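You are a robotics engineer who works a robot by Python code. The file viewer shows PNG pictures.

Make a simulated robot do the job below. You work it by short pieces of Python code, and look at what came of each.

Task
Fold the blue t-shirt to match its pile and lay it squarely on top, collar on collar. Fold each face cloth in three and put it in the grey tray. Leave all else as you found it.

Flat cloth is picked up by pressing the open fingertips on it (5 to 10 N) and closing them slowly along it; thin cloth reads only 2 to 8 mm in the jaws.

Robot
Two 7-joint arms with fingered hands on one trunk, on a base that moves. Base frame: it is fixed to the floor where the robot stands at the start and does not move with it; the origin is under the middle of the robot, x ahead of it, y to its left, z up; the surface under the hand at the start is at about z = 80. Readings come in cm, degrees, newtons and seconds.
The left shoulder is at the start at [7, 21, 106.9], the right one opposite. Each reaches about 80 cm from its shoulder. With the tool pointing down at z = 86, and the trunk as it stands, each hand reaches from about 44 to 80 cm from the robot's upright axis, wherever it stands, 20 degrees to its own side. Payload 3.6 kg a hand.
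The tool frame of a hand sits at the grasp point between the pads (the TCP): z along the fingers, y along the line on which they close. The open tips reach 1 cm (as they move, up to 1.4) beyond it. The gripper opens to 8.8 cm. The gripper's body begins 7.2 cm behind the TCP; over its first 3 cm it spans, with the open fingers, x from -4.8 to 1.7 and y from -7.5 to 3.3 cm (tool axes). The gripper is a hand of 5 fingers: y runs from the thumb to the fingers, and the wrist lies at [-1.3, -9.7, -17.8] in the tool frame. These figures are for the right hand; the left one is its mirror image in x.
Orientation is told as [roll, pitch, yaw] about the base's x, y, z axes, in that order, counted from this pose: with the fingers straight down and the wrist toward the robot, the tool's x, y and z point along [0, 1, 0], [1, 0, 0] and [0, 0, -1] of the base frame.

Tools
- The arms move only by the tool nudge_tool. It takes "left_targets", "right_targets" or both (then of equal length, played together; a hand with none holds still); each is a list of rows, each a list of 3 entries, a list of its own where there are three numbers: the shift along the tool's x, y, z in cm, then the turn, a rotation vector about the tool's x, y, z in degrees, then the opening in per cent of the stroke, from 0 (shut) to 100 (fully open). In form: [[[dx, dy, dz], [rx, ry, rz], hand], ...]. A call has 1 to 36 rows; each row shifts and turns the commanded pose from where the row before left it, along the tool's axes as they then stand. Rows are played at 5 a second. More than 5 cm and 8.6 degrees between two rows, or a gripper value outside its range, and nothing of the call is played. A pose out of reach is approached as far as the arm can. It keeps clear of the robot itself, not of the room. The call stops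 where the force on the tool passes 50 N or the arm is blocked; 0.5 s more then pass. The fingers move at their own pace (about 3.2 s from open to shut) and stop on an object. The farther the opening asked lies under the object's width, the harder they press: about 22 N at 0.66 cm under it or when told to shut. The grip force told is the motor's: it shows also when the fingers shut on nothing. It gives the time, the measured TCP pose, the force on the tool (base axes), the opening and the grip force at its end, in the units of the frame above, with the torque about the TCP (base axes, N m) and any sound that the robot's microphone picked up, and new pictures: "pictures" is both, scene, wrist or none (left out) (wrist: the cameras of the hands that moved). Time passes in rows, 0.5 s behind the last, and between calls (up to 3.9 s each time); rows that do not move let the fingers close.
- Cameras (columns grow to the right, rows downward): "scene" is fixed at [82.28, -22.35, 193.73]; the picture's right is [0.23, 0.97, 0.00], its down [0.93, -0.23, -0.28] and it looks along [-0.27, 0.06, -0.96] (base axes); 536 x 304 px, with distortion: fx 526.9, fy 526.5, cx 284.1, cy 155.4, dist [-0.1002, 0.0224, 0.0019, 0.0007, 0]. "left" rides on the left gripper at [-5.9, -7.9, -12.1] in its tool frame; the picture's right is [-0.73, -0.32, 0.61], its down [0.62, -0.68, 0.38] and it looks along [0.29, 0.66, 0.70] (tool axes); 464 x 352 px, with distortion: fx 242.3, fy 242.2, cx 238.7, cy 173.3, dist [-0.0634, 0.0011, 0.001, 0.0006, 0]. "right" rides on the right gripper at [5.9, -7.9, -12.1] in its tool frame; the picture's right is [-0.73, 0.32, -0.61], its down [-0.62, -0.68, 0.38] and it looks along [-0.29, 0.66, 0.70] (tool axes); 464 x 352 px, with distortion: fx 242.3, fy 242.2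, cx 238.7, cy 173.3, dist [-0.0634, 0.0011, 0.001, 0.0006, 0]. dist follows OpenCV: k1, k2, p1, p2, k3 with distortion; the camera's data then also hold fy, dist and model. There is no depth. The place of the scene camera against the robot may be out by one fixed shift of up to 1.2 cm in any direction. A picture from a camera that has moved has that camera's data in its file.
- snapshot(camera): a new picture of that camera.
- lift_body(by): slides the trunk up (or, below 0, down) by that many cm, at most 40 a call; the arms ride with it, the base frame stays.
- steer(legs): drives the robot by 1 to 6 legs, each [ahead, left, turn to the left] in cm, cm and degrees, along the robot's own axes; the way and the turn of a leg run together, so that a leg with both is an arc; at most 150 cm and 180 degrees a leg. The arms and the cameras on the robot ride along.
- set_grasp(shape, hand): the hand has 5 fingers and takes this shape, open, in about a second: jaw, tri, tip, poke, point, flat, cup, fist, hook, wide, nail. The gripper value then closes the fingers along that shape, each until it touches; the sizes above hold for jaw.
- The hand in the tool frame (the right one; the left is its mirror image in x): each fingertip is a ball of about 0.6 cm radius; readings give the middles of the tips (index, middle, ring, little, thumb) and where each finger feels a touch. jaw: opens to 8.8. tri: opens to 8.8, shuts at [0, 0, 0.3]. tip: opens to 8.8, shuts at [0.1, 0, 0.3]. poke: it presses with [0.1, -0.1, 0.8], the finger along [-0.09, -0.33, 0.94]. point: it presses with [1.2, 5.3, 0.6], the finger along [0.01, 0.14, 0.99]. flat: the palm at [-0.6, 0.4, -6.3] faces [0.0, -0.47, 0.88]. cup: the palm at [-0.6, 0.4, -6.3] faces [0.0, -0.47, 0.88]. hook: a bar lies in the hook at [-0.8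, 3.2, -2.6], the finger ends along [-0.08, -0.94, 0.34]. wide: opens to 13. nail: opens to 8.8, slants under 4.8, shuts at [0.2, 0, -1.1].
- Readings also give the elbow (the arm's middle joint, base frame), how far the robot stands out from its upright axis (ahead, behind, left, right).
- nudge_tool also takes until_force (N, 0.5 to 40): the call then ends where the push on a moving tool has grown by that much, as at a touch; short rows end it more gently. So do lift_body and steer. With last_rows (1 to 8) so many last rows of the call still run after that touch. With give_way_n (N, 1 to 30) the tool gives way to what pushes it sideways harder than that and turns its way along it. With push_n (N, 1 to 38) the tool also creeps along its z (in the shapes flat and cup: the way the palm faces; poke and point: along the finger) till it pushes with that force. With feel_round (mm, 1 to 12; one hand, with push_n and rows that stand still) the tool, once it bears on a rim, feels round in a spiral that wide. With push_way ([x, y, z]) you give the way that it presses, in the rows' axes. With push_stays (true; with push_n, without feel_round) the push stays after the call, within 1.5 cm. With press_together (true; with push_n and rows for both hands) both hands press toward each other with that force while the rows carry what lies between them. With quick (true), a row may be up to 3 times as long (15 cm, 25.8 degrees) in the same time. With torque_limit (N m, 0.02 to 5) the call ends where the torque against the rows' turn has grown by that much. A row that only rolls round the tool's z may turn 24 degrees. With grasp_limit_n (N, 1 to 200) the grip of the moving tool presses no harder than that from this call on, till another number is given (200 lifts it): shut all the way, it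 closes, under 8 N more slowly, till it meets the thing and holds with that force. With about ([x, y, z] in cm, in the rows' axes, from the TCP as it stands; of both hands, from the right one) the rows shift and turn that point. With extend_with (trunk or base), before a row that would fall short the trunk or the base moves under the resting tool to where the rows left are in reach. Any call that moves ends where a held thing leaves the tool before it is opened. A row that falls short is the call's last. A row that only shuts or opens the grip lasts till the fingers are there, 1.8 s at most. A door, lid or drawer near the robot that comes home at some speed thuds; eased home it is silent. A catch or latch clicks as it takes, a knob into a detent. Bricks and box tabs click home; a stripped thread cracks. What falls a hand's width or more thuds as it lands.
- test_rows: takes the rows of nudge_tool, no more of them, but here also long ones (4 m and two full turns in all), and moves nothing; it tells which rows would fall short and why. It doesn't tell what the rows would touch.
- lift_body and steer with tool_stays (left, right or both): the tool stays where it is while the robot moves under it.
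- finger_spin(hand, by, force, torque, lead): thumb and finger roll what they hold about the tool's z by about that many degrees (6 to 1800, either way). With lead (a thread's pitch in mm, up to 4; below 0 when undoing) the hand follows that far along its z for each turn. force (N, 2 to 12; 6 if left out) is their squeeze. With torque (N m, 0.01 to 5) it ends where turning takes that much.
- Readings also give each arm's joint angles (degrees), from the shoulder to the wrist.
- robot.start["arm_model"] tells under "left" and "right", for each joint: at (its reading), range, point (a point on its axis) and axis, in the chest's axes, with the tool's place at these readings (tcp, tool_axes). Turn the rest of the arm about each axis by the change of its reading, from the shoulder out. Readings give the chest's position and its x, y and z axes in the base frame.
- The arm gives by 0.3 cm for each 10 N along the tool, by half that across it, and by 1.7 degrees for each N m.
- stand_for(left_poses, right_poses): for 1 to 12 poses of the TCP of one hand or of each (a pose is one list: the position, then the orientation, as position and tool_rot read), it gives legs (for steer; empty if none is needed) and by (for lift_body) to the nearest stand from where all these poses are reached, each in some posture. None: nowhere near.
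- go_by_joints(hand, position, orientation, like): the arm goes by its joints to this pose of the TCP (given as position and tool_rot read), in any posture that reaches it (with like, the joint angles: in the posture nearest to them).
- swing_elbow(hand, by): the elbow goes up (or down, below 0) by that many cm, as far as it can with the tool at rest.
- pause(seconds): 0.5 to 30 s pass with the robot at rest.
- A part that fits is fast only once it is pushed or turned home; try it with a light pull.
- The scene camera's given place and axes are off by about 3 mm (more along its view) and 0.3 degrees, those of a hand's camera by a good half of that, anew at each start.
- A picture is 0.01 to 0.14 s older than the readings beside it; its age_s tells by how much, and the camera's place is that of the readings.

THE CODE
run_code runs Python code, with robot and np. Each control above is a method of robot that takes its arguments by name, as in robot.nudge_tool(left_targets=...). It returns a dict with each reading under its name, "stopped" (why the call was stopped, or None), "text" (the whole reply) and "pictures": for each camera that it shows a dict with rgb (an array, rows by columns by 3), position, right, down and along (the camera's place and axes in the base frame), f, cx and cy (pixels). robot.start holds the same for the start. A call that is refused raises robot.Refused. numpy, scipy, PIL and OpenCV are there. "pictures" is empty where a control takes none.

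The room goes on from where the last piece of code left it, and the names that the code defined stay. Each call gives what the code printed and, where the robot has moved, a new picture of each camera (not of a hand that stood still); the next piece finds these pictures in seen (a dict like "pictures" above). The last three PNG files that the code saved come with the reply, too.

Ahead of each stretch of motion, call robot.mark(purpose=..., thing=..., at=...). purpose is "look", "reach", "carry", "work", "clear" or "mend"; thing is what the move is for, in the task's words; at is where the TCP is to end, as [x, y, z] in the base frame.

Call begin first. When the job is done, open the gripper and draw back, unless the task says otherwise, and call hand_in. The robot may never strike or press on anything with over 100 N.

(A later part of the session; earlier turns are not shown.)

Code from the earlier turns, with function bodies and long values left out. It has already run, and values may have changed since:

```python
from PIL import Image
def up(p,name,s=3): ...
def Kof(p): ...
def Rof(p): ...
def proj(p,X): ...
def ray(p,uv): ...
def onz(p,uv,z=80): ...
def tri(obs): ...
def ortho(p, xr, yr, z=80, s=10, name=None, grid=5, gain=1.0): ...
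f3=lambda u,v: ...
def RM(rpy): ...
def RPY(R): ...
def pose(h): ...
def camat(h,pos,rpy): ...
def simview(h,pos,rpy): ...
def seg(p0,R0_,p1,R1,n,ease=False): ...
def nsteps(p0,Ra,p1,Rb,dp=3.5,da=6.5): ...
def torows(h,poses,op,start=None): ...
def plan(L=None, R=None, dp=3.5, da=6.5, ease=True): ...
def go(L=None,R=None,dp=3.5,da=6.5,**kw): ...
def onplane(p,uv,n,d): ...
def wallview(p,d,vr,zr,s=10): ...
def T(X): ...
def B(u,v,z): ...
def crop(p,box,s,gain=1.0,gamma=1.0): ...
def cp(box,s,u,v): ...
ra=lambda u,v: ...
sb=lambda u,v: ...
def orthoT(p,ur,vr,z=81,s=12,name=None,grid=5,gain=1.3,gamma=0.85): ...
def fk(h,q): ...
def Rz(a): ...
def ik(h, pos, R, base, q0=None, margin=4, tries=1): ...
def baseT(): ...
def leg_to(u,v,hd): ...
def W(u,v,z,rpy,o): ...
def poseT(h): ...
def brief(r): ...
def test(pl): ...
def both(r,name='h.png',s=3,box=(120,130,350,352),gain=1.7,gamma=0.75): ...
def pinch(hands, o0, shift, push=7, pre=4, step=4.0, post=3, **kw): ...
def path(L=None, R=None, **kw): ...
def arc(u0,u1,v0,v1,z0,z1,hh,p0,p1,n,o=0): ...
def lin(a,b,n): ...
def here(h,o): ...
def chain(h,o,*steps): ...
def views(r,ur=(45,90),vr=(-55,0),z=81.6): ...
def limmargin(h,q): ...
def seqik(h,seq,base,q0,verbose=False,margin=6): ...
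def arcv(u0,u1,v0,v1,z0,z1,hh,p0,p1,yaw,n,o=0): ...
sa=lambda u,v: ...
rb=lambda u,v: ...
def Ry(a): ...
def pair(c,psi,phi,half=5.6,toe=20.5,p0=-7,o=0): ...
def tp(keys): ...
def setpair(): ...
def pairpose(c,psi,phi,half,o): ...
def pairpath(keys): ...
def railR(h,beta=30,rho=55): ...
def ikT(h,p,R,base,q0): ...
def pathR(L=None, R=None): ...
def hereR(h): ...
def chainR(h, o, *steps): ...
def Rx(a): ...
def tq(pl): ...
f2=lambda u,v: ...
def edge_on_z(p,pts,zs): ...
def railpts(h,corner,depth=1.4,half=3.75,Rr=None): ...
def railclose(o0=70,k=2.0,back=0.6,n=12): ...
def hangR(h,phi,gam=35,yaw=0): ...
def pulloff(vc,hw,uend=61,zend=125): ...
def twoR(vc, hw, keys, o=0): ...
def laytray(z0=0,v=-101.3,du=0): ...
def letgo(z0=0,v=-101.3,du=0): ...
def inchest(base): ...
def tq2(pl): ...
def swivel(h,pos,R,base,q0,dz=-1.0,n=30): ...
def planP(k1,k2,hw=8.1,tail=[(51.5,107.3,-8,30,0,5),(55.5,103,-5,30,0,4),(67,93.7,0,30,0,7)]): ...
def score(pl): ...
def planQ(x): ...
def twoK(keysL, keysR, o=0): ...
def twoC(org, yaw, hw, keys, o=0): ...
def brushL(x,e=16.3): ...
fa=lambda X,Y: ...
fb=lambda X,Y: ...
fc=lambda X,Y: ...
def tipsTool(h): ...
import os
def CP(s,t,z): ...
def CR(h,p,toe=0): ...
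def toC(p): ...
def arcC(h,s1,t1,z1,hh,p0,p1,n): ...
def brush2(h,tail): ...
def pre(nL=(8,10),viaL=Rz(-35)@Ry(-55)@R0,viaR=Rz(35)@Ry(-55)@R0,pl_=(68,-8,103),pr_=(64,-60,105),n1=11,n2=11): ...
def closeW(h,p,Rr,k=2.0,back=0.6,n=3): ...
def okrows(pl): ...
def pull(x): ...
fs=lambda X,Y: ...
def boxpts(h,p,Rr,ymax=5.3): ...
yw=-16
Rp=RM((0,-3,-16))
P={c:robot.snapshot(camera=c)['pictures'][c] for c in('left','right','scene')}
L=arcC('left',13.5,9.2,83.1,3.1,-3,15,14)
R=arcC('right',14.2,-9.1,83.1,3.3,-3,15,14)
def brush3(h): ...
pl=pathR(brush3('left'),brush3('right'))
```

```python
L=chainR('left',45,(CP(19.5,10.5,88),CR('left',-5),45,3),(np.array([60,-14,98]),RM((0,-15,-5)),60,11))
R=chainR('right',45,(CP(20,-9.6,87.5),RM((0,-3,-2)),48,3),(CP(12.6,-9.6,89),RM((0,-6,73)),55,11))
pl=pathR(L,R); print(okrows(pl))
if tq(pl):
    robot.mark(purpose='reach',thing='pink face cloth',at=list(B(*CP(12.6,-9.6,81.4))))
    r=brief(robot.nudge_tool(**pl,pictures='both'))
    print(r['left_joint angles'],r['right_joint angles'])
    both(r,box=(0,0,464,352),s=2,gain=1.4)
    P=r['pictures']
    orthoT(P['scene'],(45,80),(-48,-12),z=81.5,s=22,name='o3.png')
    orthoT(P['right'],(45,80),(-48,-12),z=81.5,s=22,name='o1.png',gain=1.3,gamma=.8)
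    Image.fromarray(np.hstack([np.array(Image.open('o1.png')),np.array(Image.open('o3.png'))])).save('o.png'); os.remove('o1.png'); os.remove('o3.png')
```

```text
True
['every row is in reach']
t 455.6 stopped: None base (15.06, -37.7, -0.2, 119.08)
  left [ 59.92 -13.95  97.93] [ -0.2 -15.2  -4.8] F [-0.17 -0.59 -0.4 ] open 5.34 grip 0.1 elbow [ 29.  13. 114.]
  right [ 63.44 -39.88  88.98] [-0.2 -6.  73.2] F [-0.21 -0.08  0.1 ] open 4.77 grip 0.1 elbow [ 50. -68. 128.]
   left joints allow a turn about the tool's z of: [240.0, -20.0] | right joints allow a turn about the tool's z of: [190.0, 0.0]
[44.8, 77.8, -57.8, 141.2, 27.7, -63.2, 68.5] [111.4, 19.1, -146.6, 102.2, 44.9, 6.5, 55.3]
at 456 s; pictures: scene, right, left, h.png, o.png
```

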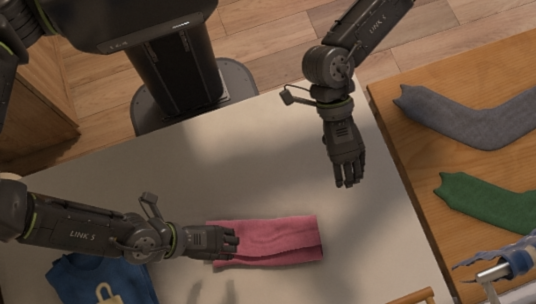

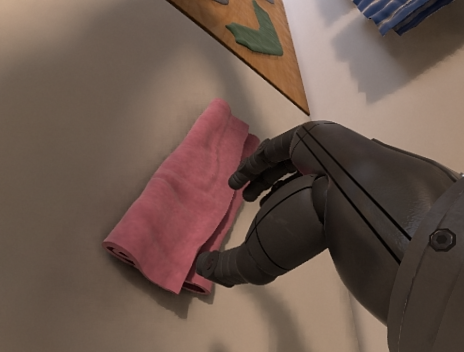

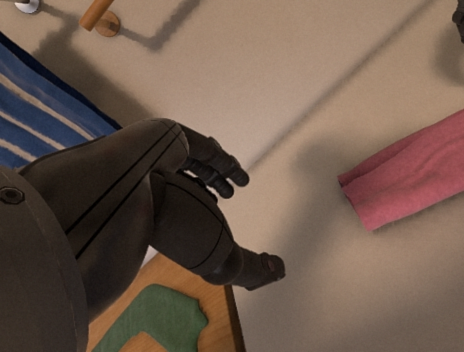

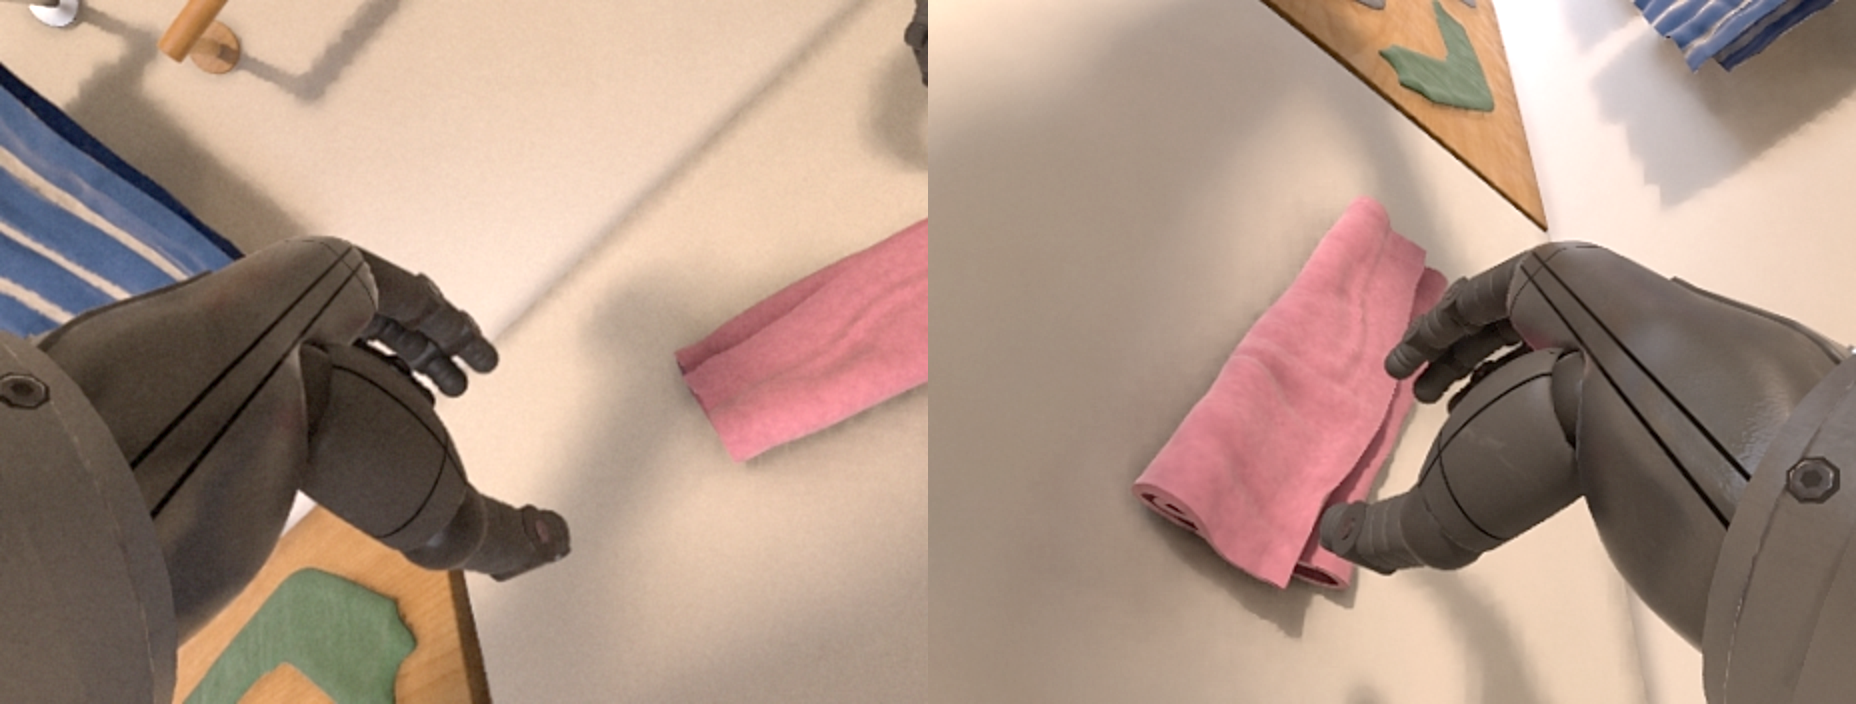

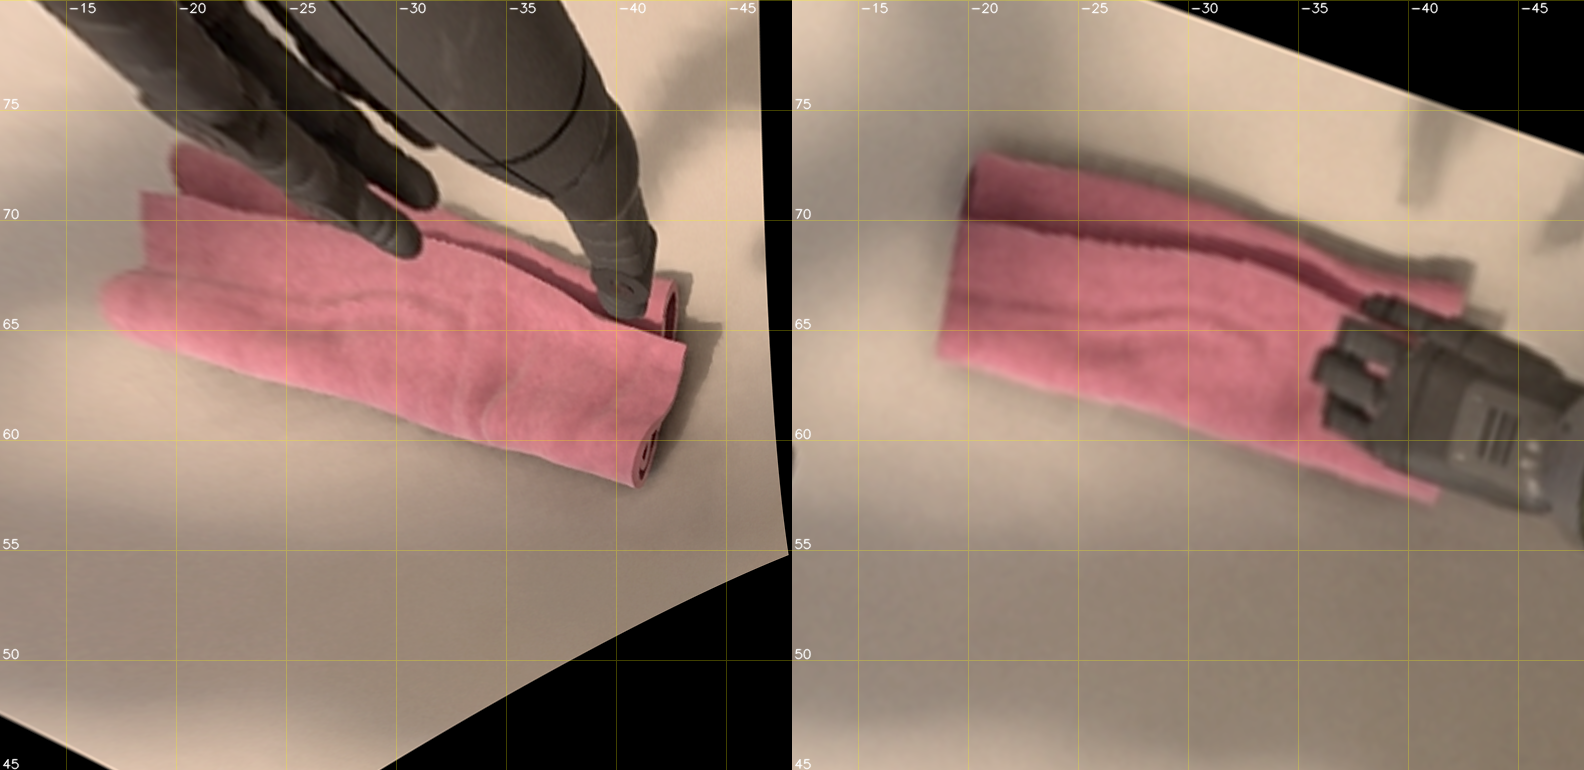

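```python
Rp=RM((0,-6,75)); nn=np.array([0.259,0.966,0]); g=np.array([62.45,-40.3,81.4])
def carryP(g2):
    return [(g2+2*nn+[0,0,8.5],RM((0,-14,74)),0,6),(g2+4.5*nn+[0,0,18.6],RM((0,-25,70)),0,6),(np.array([66,-41,110]),RM((0,-32,52)),0,6),(np.array([66,-70,113.5]),RM((0,-30,18)),0,8),(np.array([70.2,-101,111.8]),RM((0,-25,0)),0,10)]
R=chainR('right',55,(g+[0,0,2],Rp,55,3),(g,Rp,55,1),(g+2*nn,Rp,0,2),*[(a,b,c,max(2,d//2)) for a,b,c,d in carryP(g+2*nn)],((71.9,-101.3,104.6),RM((0,-25,0)),0,2),((62.6,-101.3,98),RM((0,-22,0)),0,3),((53,-101.3,85.5),RM((0,-6,0)),0,4),((51.1,-101.3,86.4),RM((0,16,0)),0,2))
print(len(R),score(pathR(None,R)))
```

```text
35 (0, 'OK')
at 456 s; pictures: scene
```

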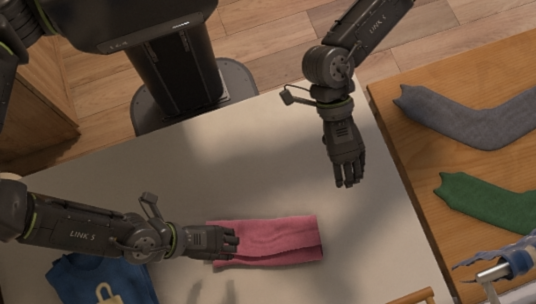

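```python
R=chainR('right',55,(g+[0,0,1.9],Rp,55,4)); pl=pathR(None,R)
if tq(pl):
    r=brief(robot.nudge_tool(**pl))
    r=brief(robot.nudge_tool(**pathR(None,chainR('right',55,(g,Rp,55,4))),until_force=5,pictures='wrist'))
    Image.fromarray(crop(r['pictures']['right'],(0,0,464,352),2,1.4,0.75)).save('a.png')
    r=pinch(['right'],55,{'right':tuple(2*nn)})
    print(r['right_joint angles'])
    Image.fromarray(crop(r['pictures']['right'],(0,0,464,352),2,1.4,0.75)).save('b.png')
```

```text
['every row is in reach']
t 456.9 stopped: None base (15.06, -37.7, -0.2, 119.08)
  left [ 59.95 -13.99  97.93] [ -0.2 -15.   -4.8] F [ 0.3  -0.03 -0.1 ] open 5.34 grip 0.1 elbow [ 29.  13. 114.]
  right [ 62.42 -40.27  83.27] [ 0.1 -5.9 74.7] F [-0.28  0.23  0.4 ] open 4.77 grip 0.0 elbow [ 51. -69. 122.]
   right joints allow a turn about the tool's z of: [180.0, 0.0]
t 458.1 stopped: None base (15.06, -37.7, -0.2, 119.09)
  left [ 59.91 -13.99  97.95] [ -0.2 -15.1  -4.8] F [ 0.28 -0.23 -0.3 ] open 5.34 grip 0.0 elbow [ 29.  12. 114.]
  right [ 62.49 -40.31  81.58] [ 0.1 -6.  75.1] F [-0.68  0.18  2.5 ] open 4.77 grip 0.1 elbow [ 51. -68. 121.]
   right joints allow a turn about the tool's z of: [180.0, -360.0]
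t 462.9 stopped: None base (15.06, -37.7, -0.2, 119.08)
  left [ 59.91 -14.    97.95] [ -0.2 -15.1  -4.8] F [ 0.13 -0.62 -0.3 ] open 5.34 grip 0.1 elbow [ 29.  12. 114.]
  right [ 62.97 -38.45  81.54] [ 0.  -6.2 75.1] F [-0.51 -1.86  7.4 ] open 1.14 grip 22.1 elbow [ 52. -67. 120.]
   right joints allow a turn about the tool's z of: [190.0, -110.0]
[96.7, 18.0, -141.8, 93.2, 41.5, 4.9, 50.1]
at 463 s; pictures: scene, right, a.png, b.png
```

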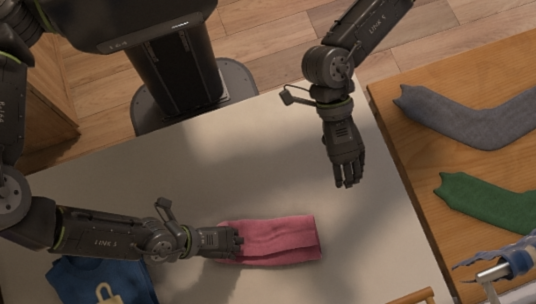

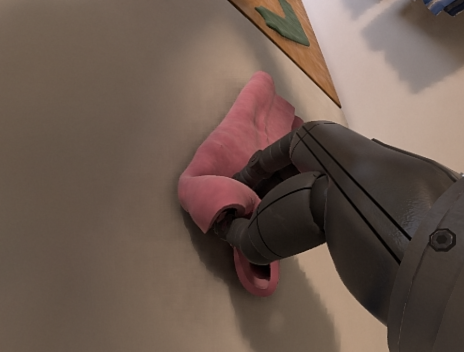

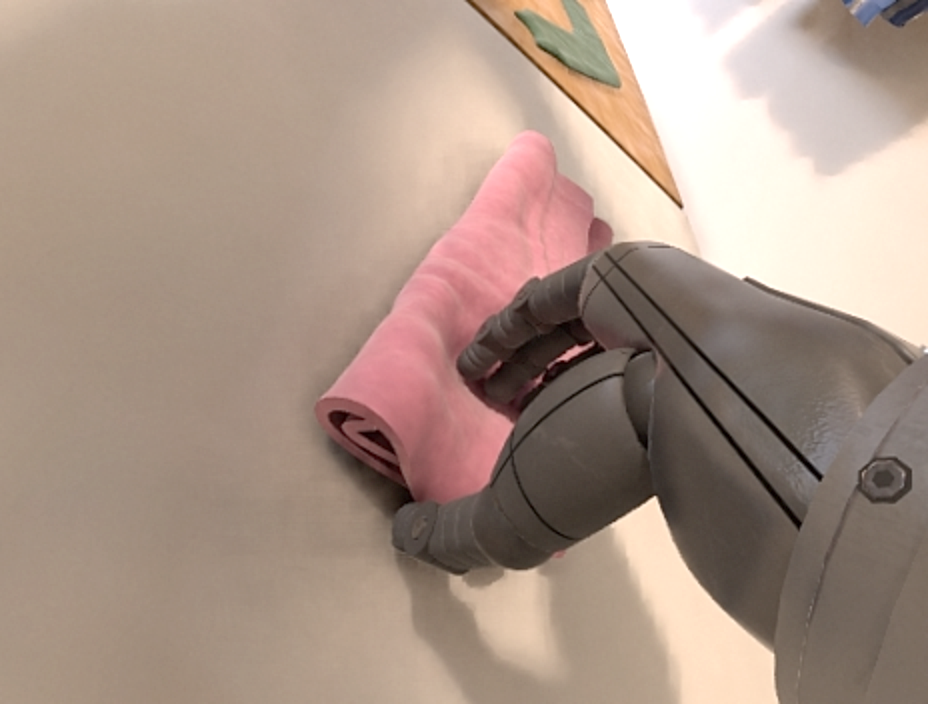

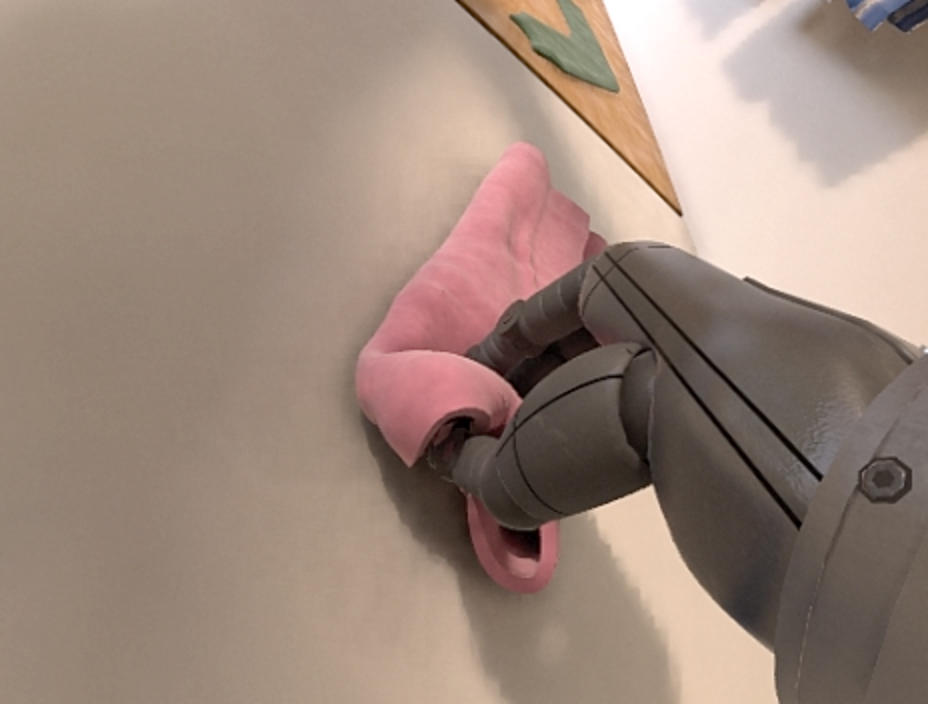

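```python
g2=hereR('right')[0]
RC=chainR('right',0,*carryP(g2)); pl=pathR(None,RC); print(okrows(pl),len(RC))
if tq(pl):
    robot.mark(purpose='carry',thing='pink face cloth',at=list(B(53,-101.3,85.5)))
    r=brief(robot.nudge_tool(**pathR(None,RC[:18]),pictures='both'))
    P={c:robot.snapshot(camera=c)['pictures'][c] for c in('left','right','scene')}
    both(P,box=(0,0,464,352),s=2,gain=1.4)
    Image.fromarray(crop(P['scene'],(120,150,330,304),6,1.5,0.85)).save('s.png')
    print(score(pathR(None,RC[18:])))
```

```text
True 36
['every row is in reach']
t 467.0 stopped: None base (15.06, -37.7, -0.2, 119.08)
  left [ 59.91 -14.07  97.96] [ -0.2 -15.1  -4.8] F [ 0.24 -0.53  0.  ] open 5.34 grip 0.1 elbow [ 29.  12. 114.]
  right [ 66.02 -41.   109.76] [  0.2 -31.8  52.2] F [ 0.58  0.74 -0.9 ] open 0.99 grip 22.2 elbow [ 42. -81. 125.]
   right joints allow a turn about the tool's z of: [190.0, -320.0]
(0, 'OK')
at 468 s; pictures: scene, right, h.png, s.png
```

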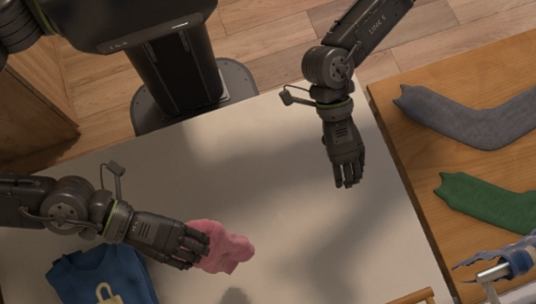

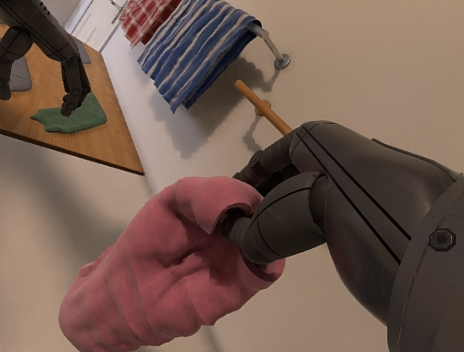

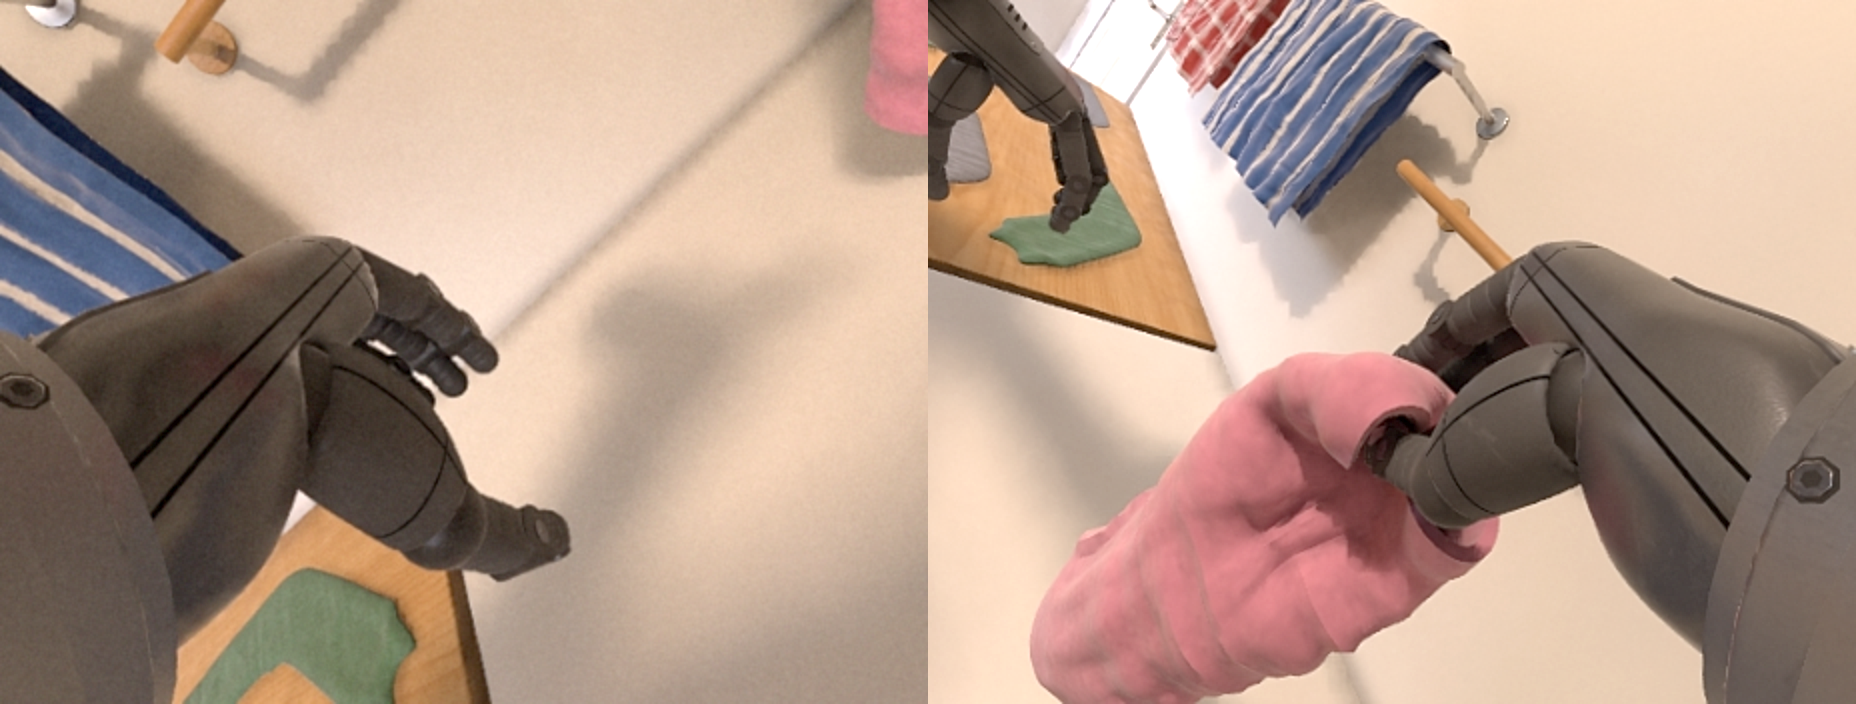

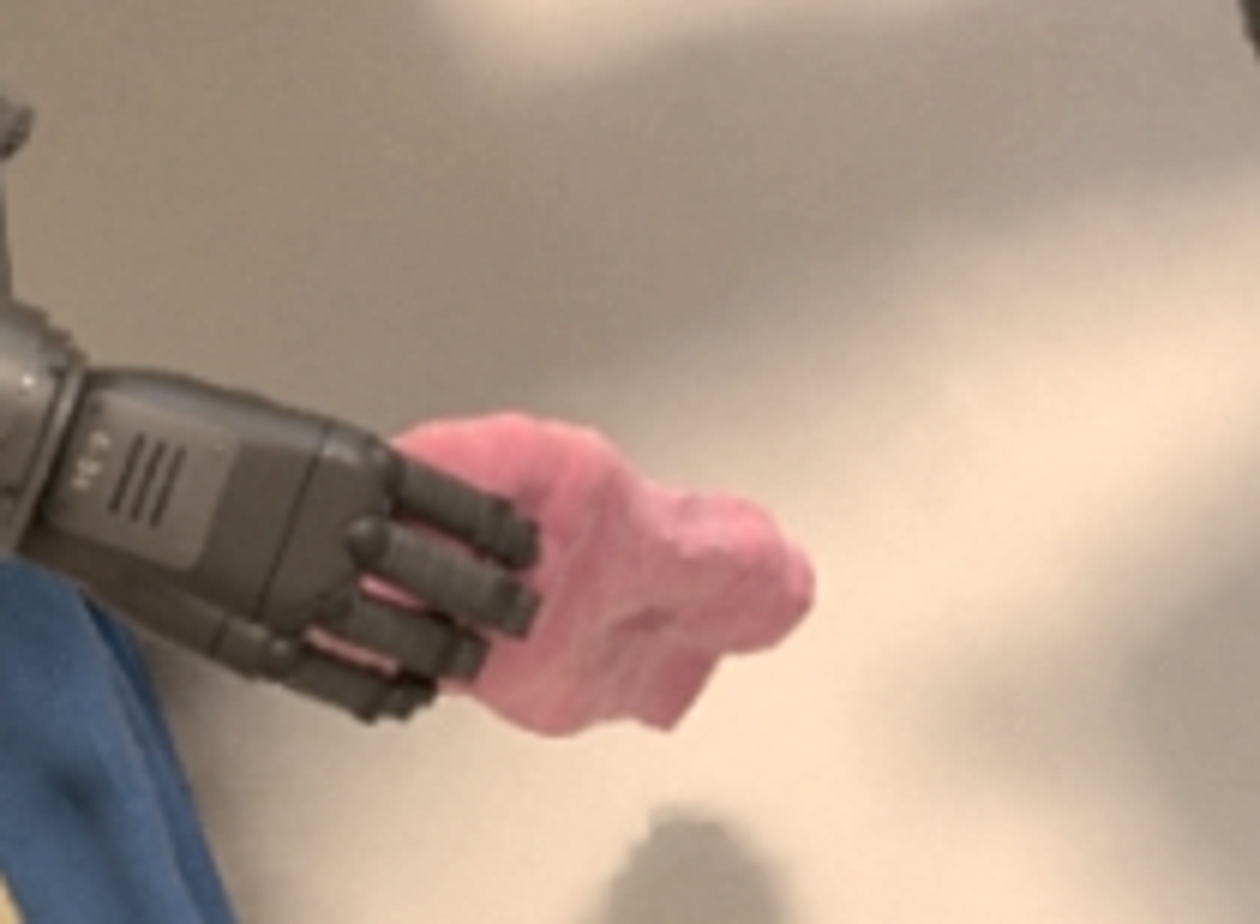

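```python
pl=pathR(None,RC[18:])
r=brief(robot.nudge_tool(**pl,pictures='wrist'))
print(r['right_joint angles'])
p=robot.snapshot(camera='right')['pictures']['right']
Image.fromarray(crop(p,(0,0,464,352),2,1.6,0.75)).save('a.png')
R=laytray(2.9,du=-0.8); print(score(pathR(None,R)))
```

```text
t 472.3 stopped: None base (15.06, -37.7, -0.2, 119.08)
  left [ 59.93 -14.16  97.97] [ -0.1 -15.   -4.8] F [ 0.28 -0.23  0.3 ] open 5.34 grip 0.1 elbow [ 29.  12. 114.]
  right [  70.02 -101.14  111.72] [  0.3 -25.3  -0.3] F [ 0.19 -0.12 -0.8 ] open 0.74 grip 22.1 elbow [ 27. -89. 121.]
   right joints allow a turn about the tool's z of: [10.0, -30.0]
[118.6, 84.2, -113.3, 63.9, 120.3, -39.0, -34.0]
(0, 'OK')
at 473 s; pictures: scene, right, a.png
```

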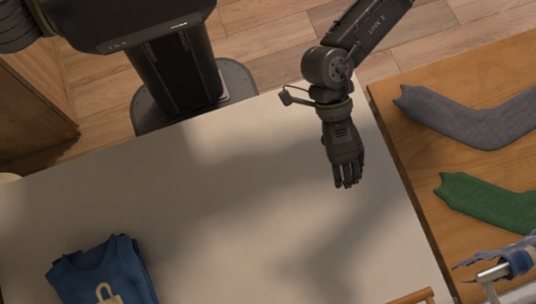

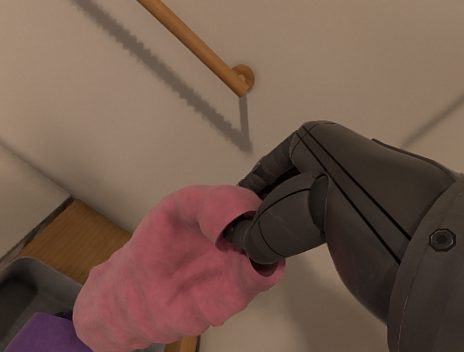

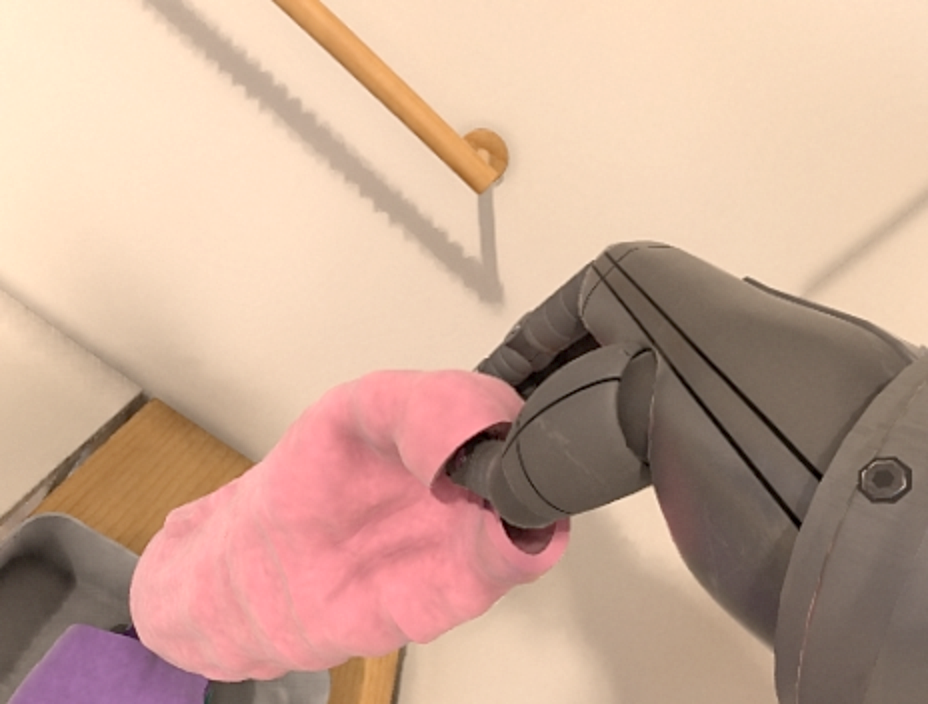

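```python
for z in (91.5,93):
    print(z,[T(onz(p,f2(x,y),z)[0]).round(1).tolist() for x,y in[(175,510),(135,570),(132,620),(170,662),(230,680)]])
print('purple',[T(onz(p,f2(x,y),83.3)[0]).round(1).tolist() for x,y in[(72,625),(130,637),(208,682),(10,700)]])
print('rim',[T(onz(p,f2(x,y),86)[0]).round(1).tolist() for x,y in[(50,514),(135,552),(0,545),(328,672)]])
# tail as seen when it hung in view of the scene camera
sc=P['scene']; f6=lambda X,Y:(120+(X+.5)/6-.5,150+(Y+.5)/6-.5)
pp,Rr=np.array([66.02,-41,109.76]),Rz(52.2)
for q in [(815,590),(720,655),(668,728),(750,502),(680,495),(560,735)]:
    X=T(onz(sc,f6(*q),90.8)[0])+[0.7,0,0]; print(q,(Rr.T@(X-pp)).round(1))
```

```text
91.5 [[77.2, -96.2, 91.5], [73.1, -96.3, 91.5], [70.9, -97.6, 91.5], [70.0, -100.2, 91.5], [70.5, -103.4, 91.5]]
93 [[76.1, -96.1, 93.0], [72.2, -96.3, 93.0], [70.2, -97.5, 93.0], [69.4, -100.0, 93.0], [69.8, -102.9, 93.0]]
purple [[73.0, -95.6, 83.3], [73.9, -98.8, 83.3], [73.6, -104.5, 83.3], [68.4, -95.3, 83.3]]
rim [[76.4, -90.6, 86.0], [77.1, -95.9, 86.0], [73.6, -89.9, 86.0], [76.2, -111.2, 86.0]]
(815, 590) [  7.7   3.5 -19. ]
(720, 655) [  5.4   0.5 -19. ]
(668, 728) [  4.6  -2.2 -19. ]
(750, 502) [  4.7   5.5 -19. ]
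(680, 495) [  2.5   5.  -19. ]
(560, 735) [  1.4  -3.5 -19. ]
at 473 s; pictures: none, as the robot has not moved
```

```python
v=-101.5
R=chainR('right',0,((68.5,v,105.3),RM((0,-25,0)),0,4),((68.6,v,102.6),RM((0,-25,0)),0,3),((67.3,v,100.6),RM((0,-25,0)),0,3),((61.5,v,97.0),RM((0,-22,0)),0,5),((55.3,v,91.0),RM((0,-15,0)),0,6),((53.8,v,88.6),RM((0,-11,0)),0,3))
pl=pathR(None,R)
if tq(pl):
    r=brief(robot.nudge_tool(**pl,pictures='wrist'))
    print(r['right_joint angles'])
    Image.fromarray(crop(r['pictures']['right'],(0,0,464,352),2,1.7,0.75)).save('a.png')
    orthoT(r['pictures']['right'],(40,82),(-116,-86),z=84.5,s=22,name='o.png',gain=1.7,gamma=.75)
```

```text
['every row is in reach']
t 482.5 stopped: None base (15.06, -37.7, -0.2, 119.0)
  left [ 59.92 -14.14  97.97] [ -0.1 -15.   -4.8] F [ 0.19 -0.12 -0.2 ] open 5.34 grip 0.1 elbow [ 29.  12. 114.]
  right [  53.75 -101.35   88.78] [ -0.2 -11.   -0.1] F [-0.12 -0.19 -0.1 ] open 0.72 grip 21.7 elbow [ 17. -89. 116.]
   right joints allow a turn about the tool's z of: [10.0, -30.0]
[100.7, 103.3, -124.9, 80.0, 133.7, -25.6, -54.8]
at 482 s; pictures: scene, right, a.png, o.png
```

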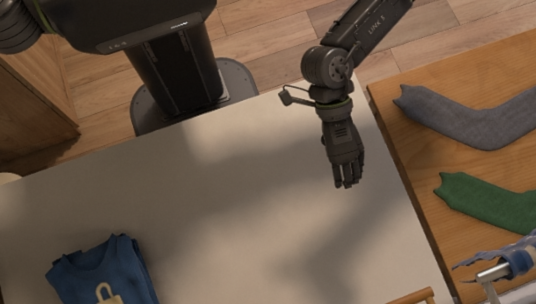

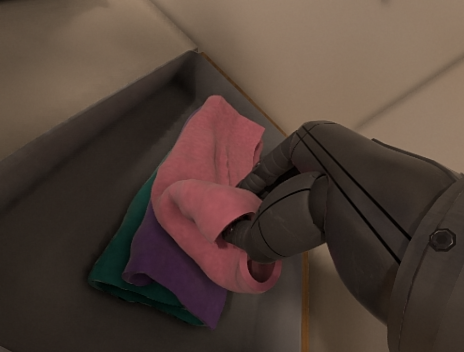

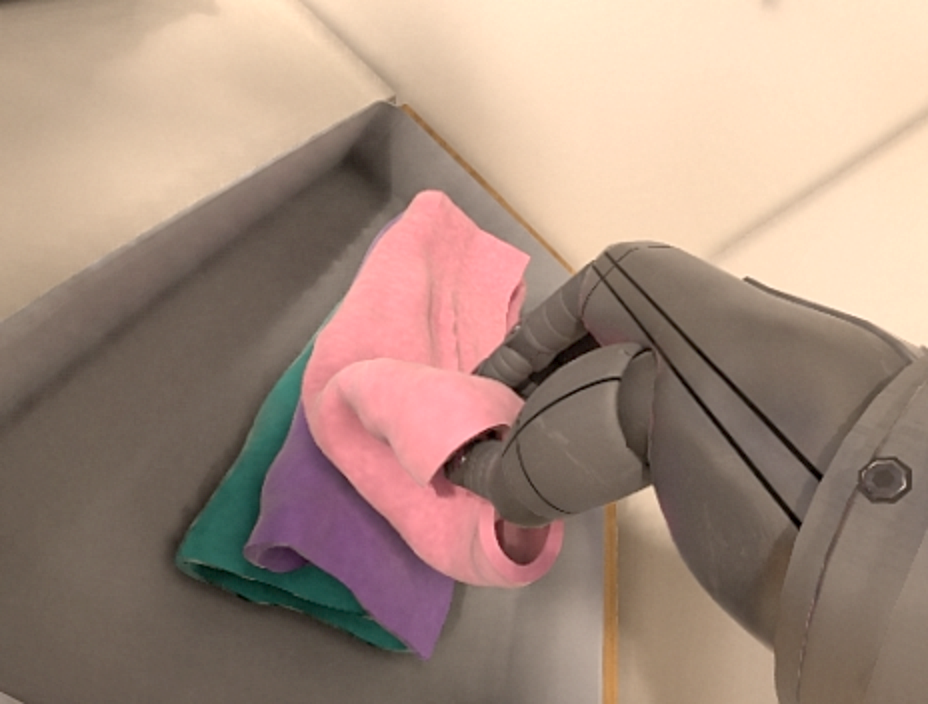

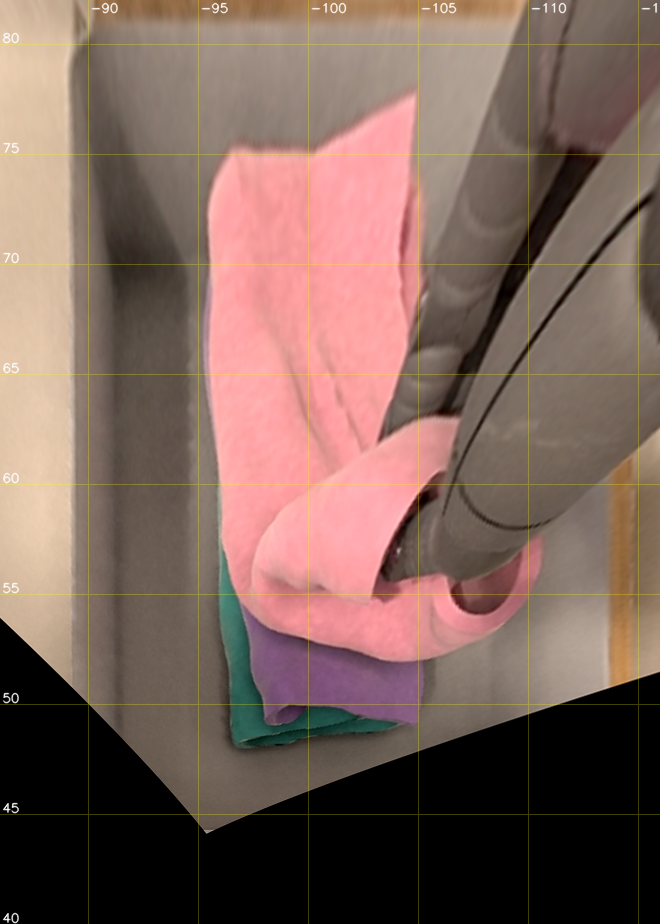

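```python
R=chainR('right',0,((52.4,v,87.6),RM((0,-8,0)),0,3),((51.9,v,85.9),RM((0,-5,0)),0,4))
pl=pathR(None,R)
if tq(pl):
    r=brief(robot.nudge_tool(**pl,until_force=5,pictures='wrist'))
    Image.fromarray(crop(r['pictures']['right'],(0,0,464,352),2,1.7,0.75)).save('a.png')
```

```text
['every row is in reach']
t 484.5 stopped: None base (15.06, -37.7, -0.2, 119.0)
  left [ 59.93 -14.14  97.97] [ -0.1 -15.   -4.8] F [ 0.39 -0.14  0.1 ] open 5.34 grip 0.0 elbow [ 29.  12. 114.]
  right [  51.82 -101.51   85.88] [ 0.2 -4.7 -0.1] F [-0.52 -0.14  1.  ] open 0.72 grip 21.9 elbow [ 18. -90. 117.]
   right joints allow a turn about the tool's z of: [0.0, -30.0]
at 485 s; pictures: scene, right, a.png
```

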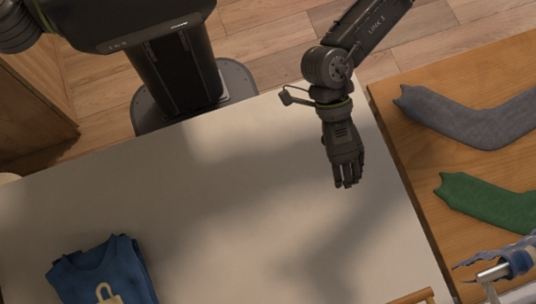

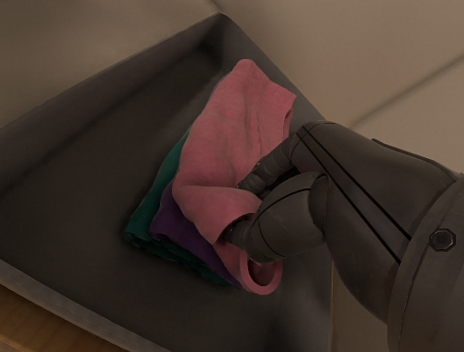

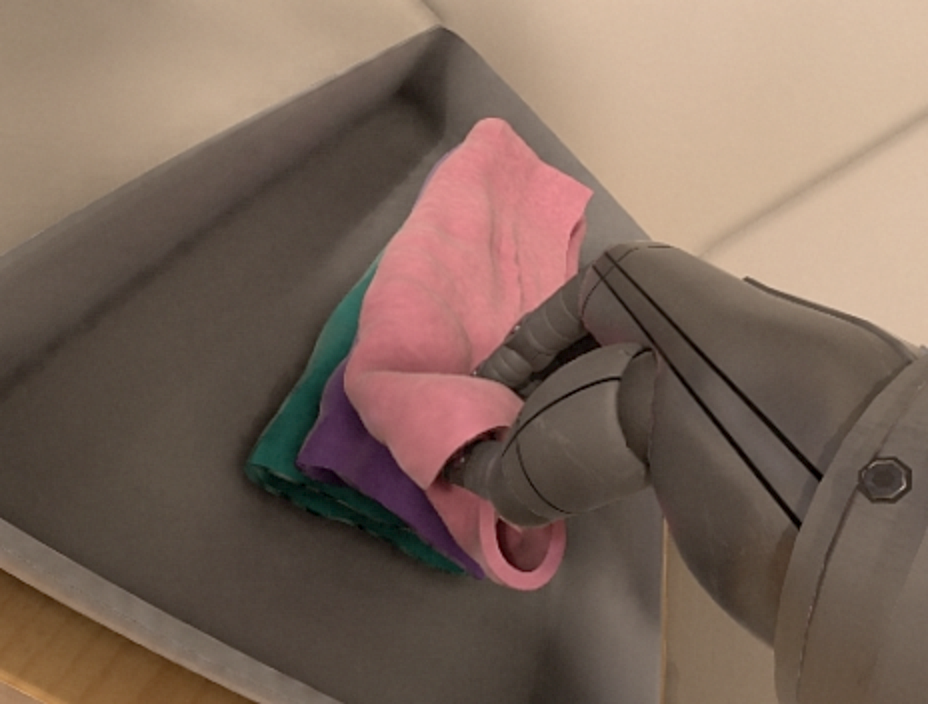

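```python
R=chainR('right',0,((51.6,v,86.0),RM((0,0,0)),25,3),((50.8,v,86.2),RM((0,12,0)),62,5),((50.1,v,86.8),RM((0,16,0)),62,2),((49.8,v,91.3),RM((0,14,0)),65,3),((52,v+1,101),RM((0,5,0)),70,5))
pl=pathR(None,R)
if tq(pl):
    robot.mark(purpose='clear',thing='pink face cloth',at=list(B(*R[-1][0])))
    r=brief(robot.nudge_tool(**pl,pictures='wrist'))
    print(r['right_joint angles'])
    p=robot.snapshot(camera='right')['pictures']['right']
    Image.fromarray(crop(p,(60,60,330,340),4,1.8,0.75)).save('a.png')
    orthoT(p,(40,82),(-116,-86),z=85,s=22,name='o.png',gain=1.8,gamma=.75)
else: print(score(pl))
```

```text
['every row is in reach']
t 488.6 stopped: None base (15.06, -37.7, -0.2, 119.02)
  left [ 59.93 -14.13  97.96] [ -0.1 -15.   -4.8] F [ 0.49 -0.15 -0.3 ] open 5.34 grip 0.1 elbow [ 29.  12. 114.]
  right [  51.96 -100.45  100.99] [-0.3  5.1  0. ] F [-0.41 -0.06 -0.3 ] open 6.16 grip 0.0 elbow [ 17. -89. 118.]
   right joints allow a turn about the tool's z of: [70.0, -30.0]
[98.4, 104.2, -94.7, 85.5, 98.4, -63.0, -21.1]
at 489 s; pictures: scene, right, a.png, o.png
```

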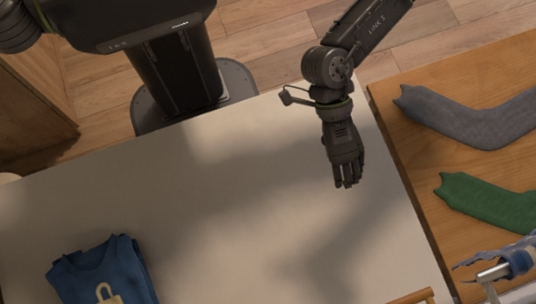

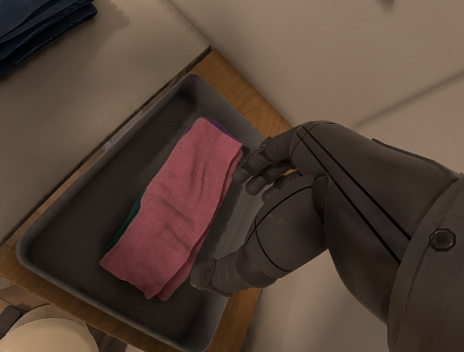

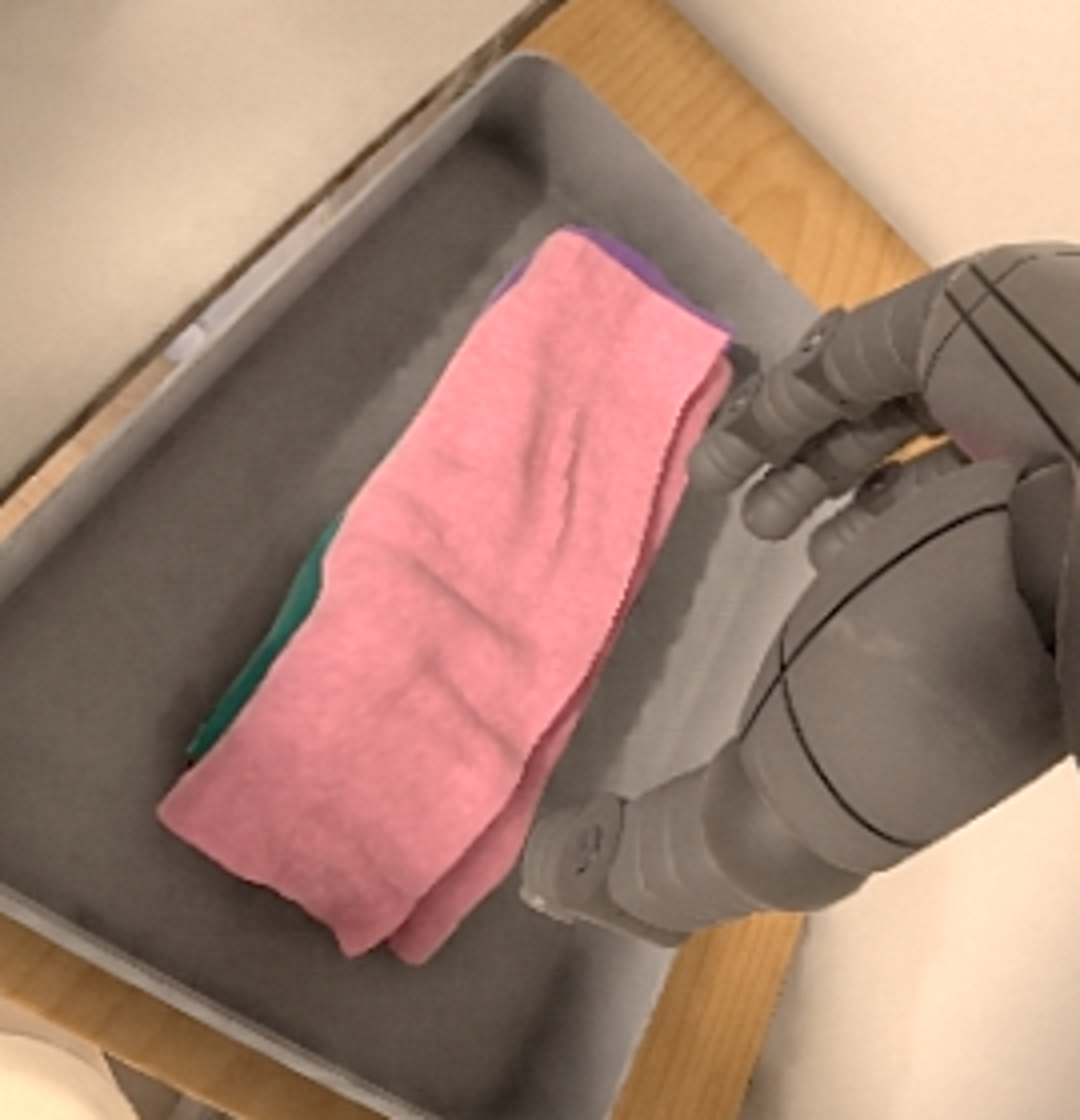

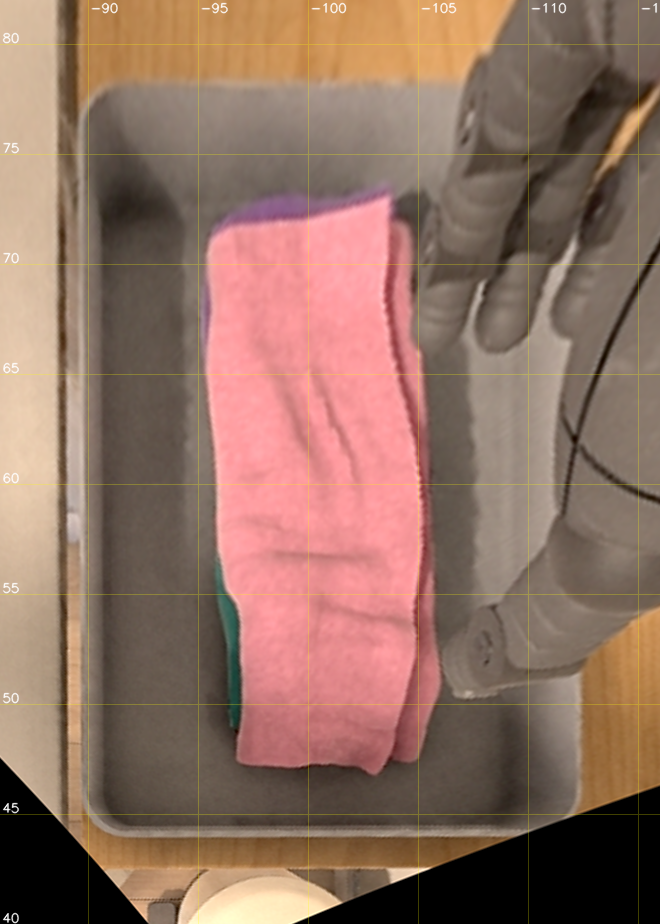

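```python
R=chainR('right',70,((48,-87,108),RM((0,0,0)),100,7)); L=chainR('left',60,((60,-10,99),RM((0,-10,-5)),100,7))
pl=pathR(L,R)
if tq(pl):
    robot.mark(purpose='clear',thing='pink face cloth',at=list(B(48,-87,108)))
    r=brief(robot.nudge_tool(**pl,pictures='both'))
    P=r['pictures']
    Image.fromarray(crop(P['right'],(0,0,464,352),3,1.7,0.75)).save('a.png')
    orthoT(P['right'],(45,85),(-85,-45),z=87,s=20,name='o1.png',gain=1.9,gamma=.7)
    orthoT(P['scene'],(45,85),(-85,-45),z=87,s=20,name='o3.png',gain=1.7,gamma=.7)
    Image.fromarray(np.hstack([np.array(Image.open('o1.png')),np.array(Image.open('o3.png'))])).save('o.png'); os.remove('o1.png'); os.remove('o3.png')
else: print(score(pl))
```

```text
['every row is in reach']
t 491.4 stopped: None base (15.06, -37.7, -0.2, 119.18)
  left [59.95 -9.83 98.99] [  0.1 -10.4  -5. ] F [ 0.19 -0.12 -0.1 ] open 8.74 grip 0.0 elbow [ 27.  13. 117.]
  right [ 47.91 -87.02 108.01] [-0.1 -0.3 -0.1] F [-0.03 -0.3   0.  ] open 8.8 grip 0.0 elbow [ 10. -87. 118.]
   left joints allow a turn about the tool's z of: [100.0, -20.0] | right joints allow a turn about the tool's z of: [140.0, -50.0]
at 491 s; pictures: scene, right, left, a.png, o.png
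```

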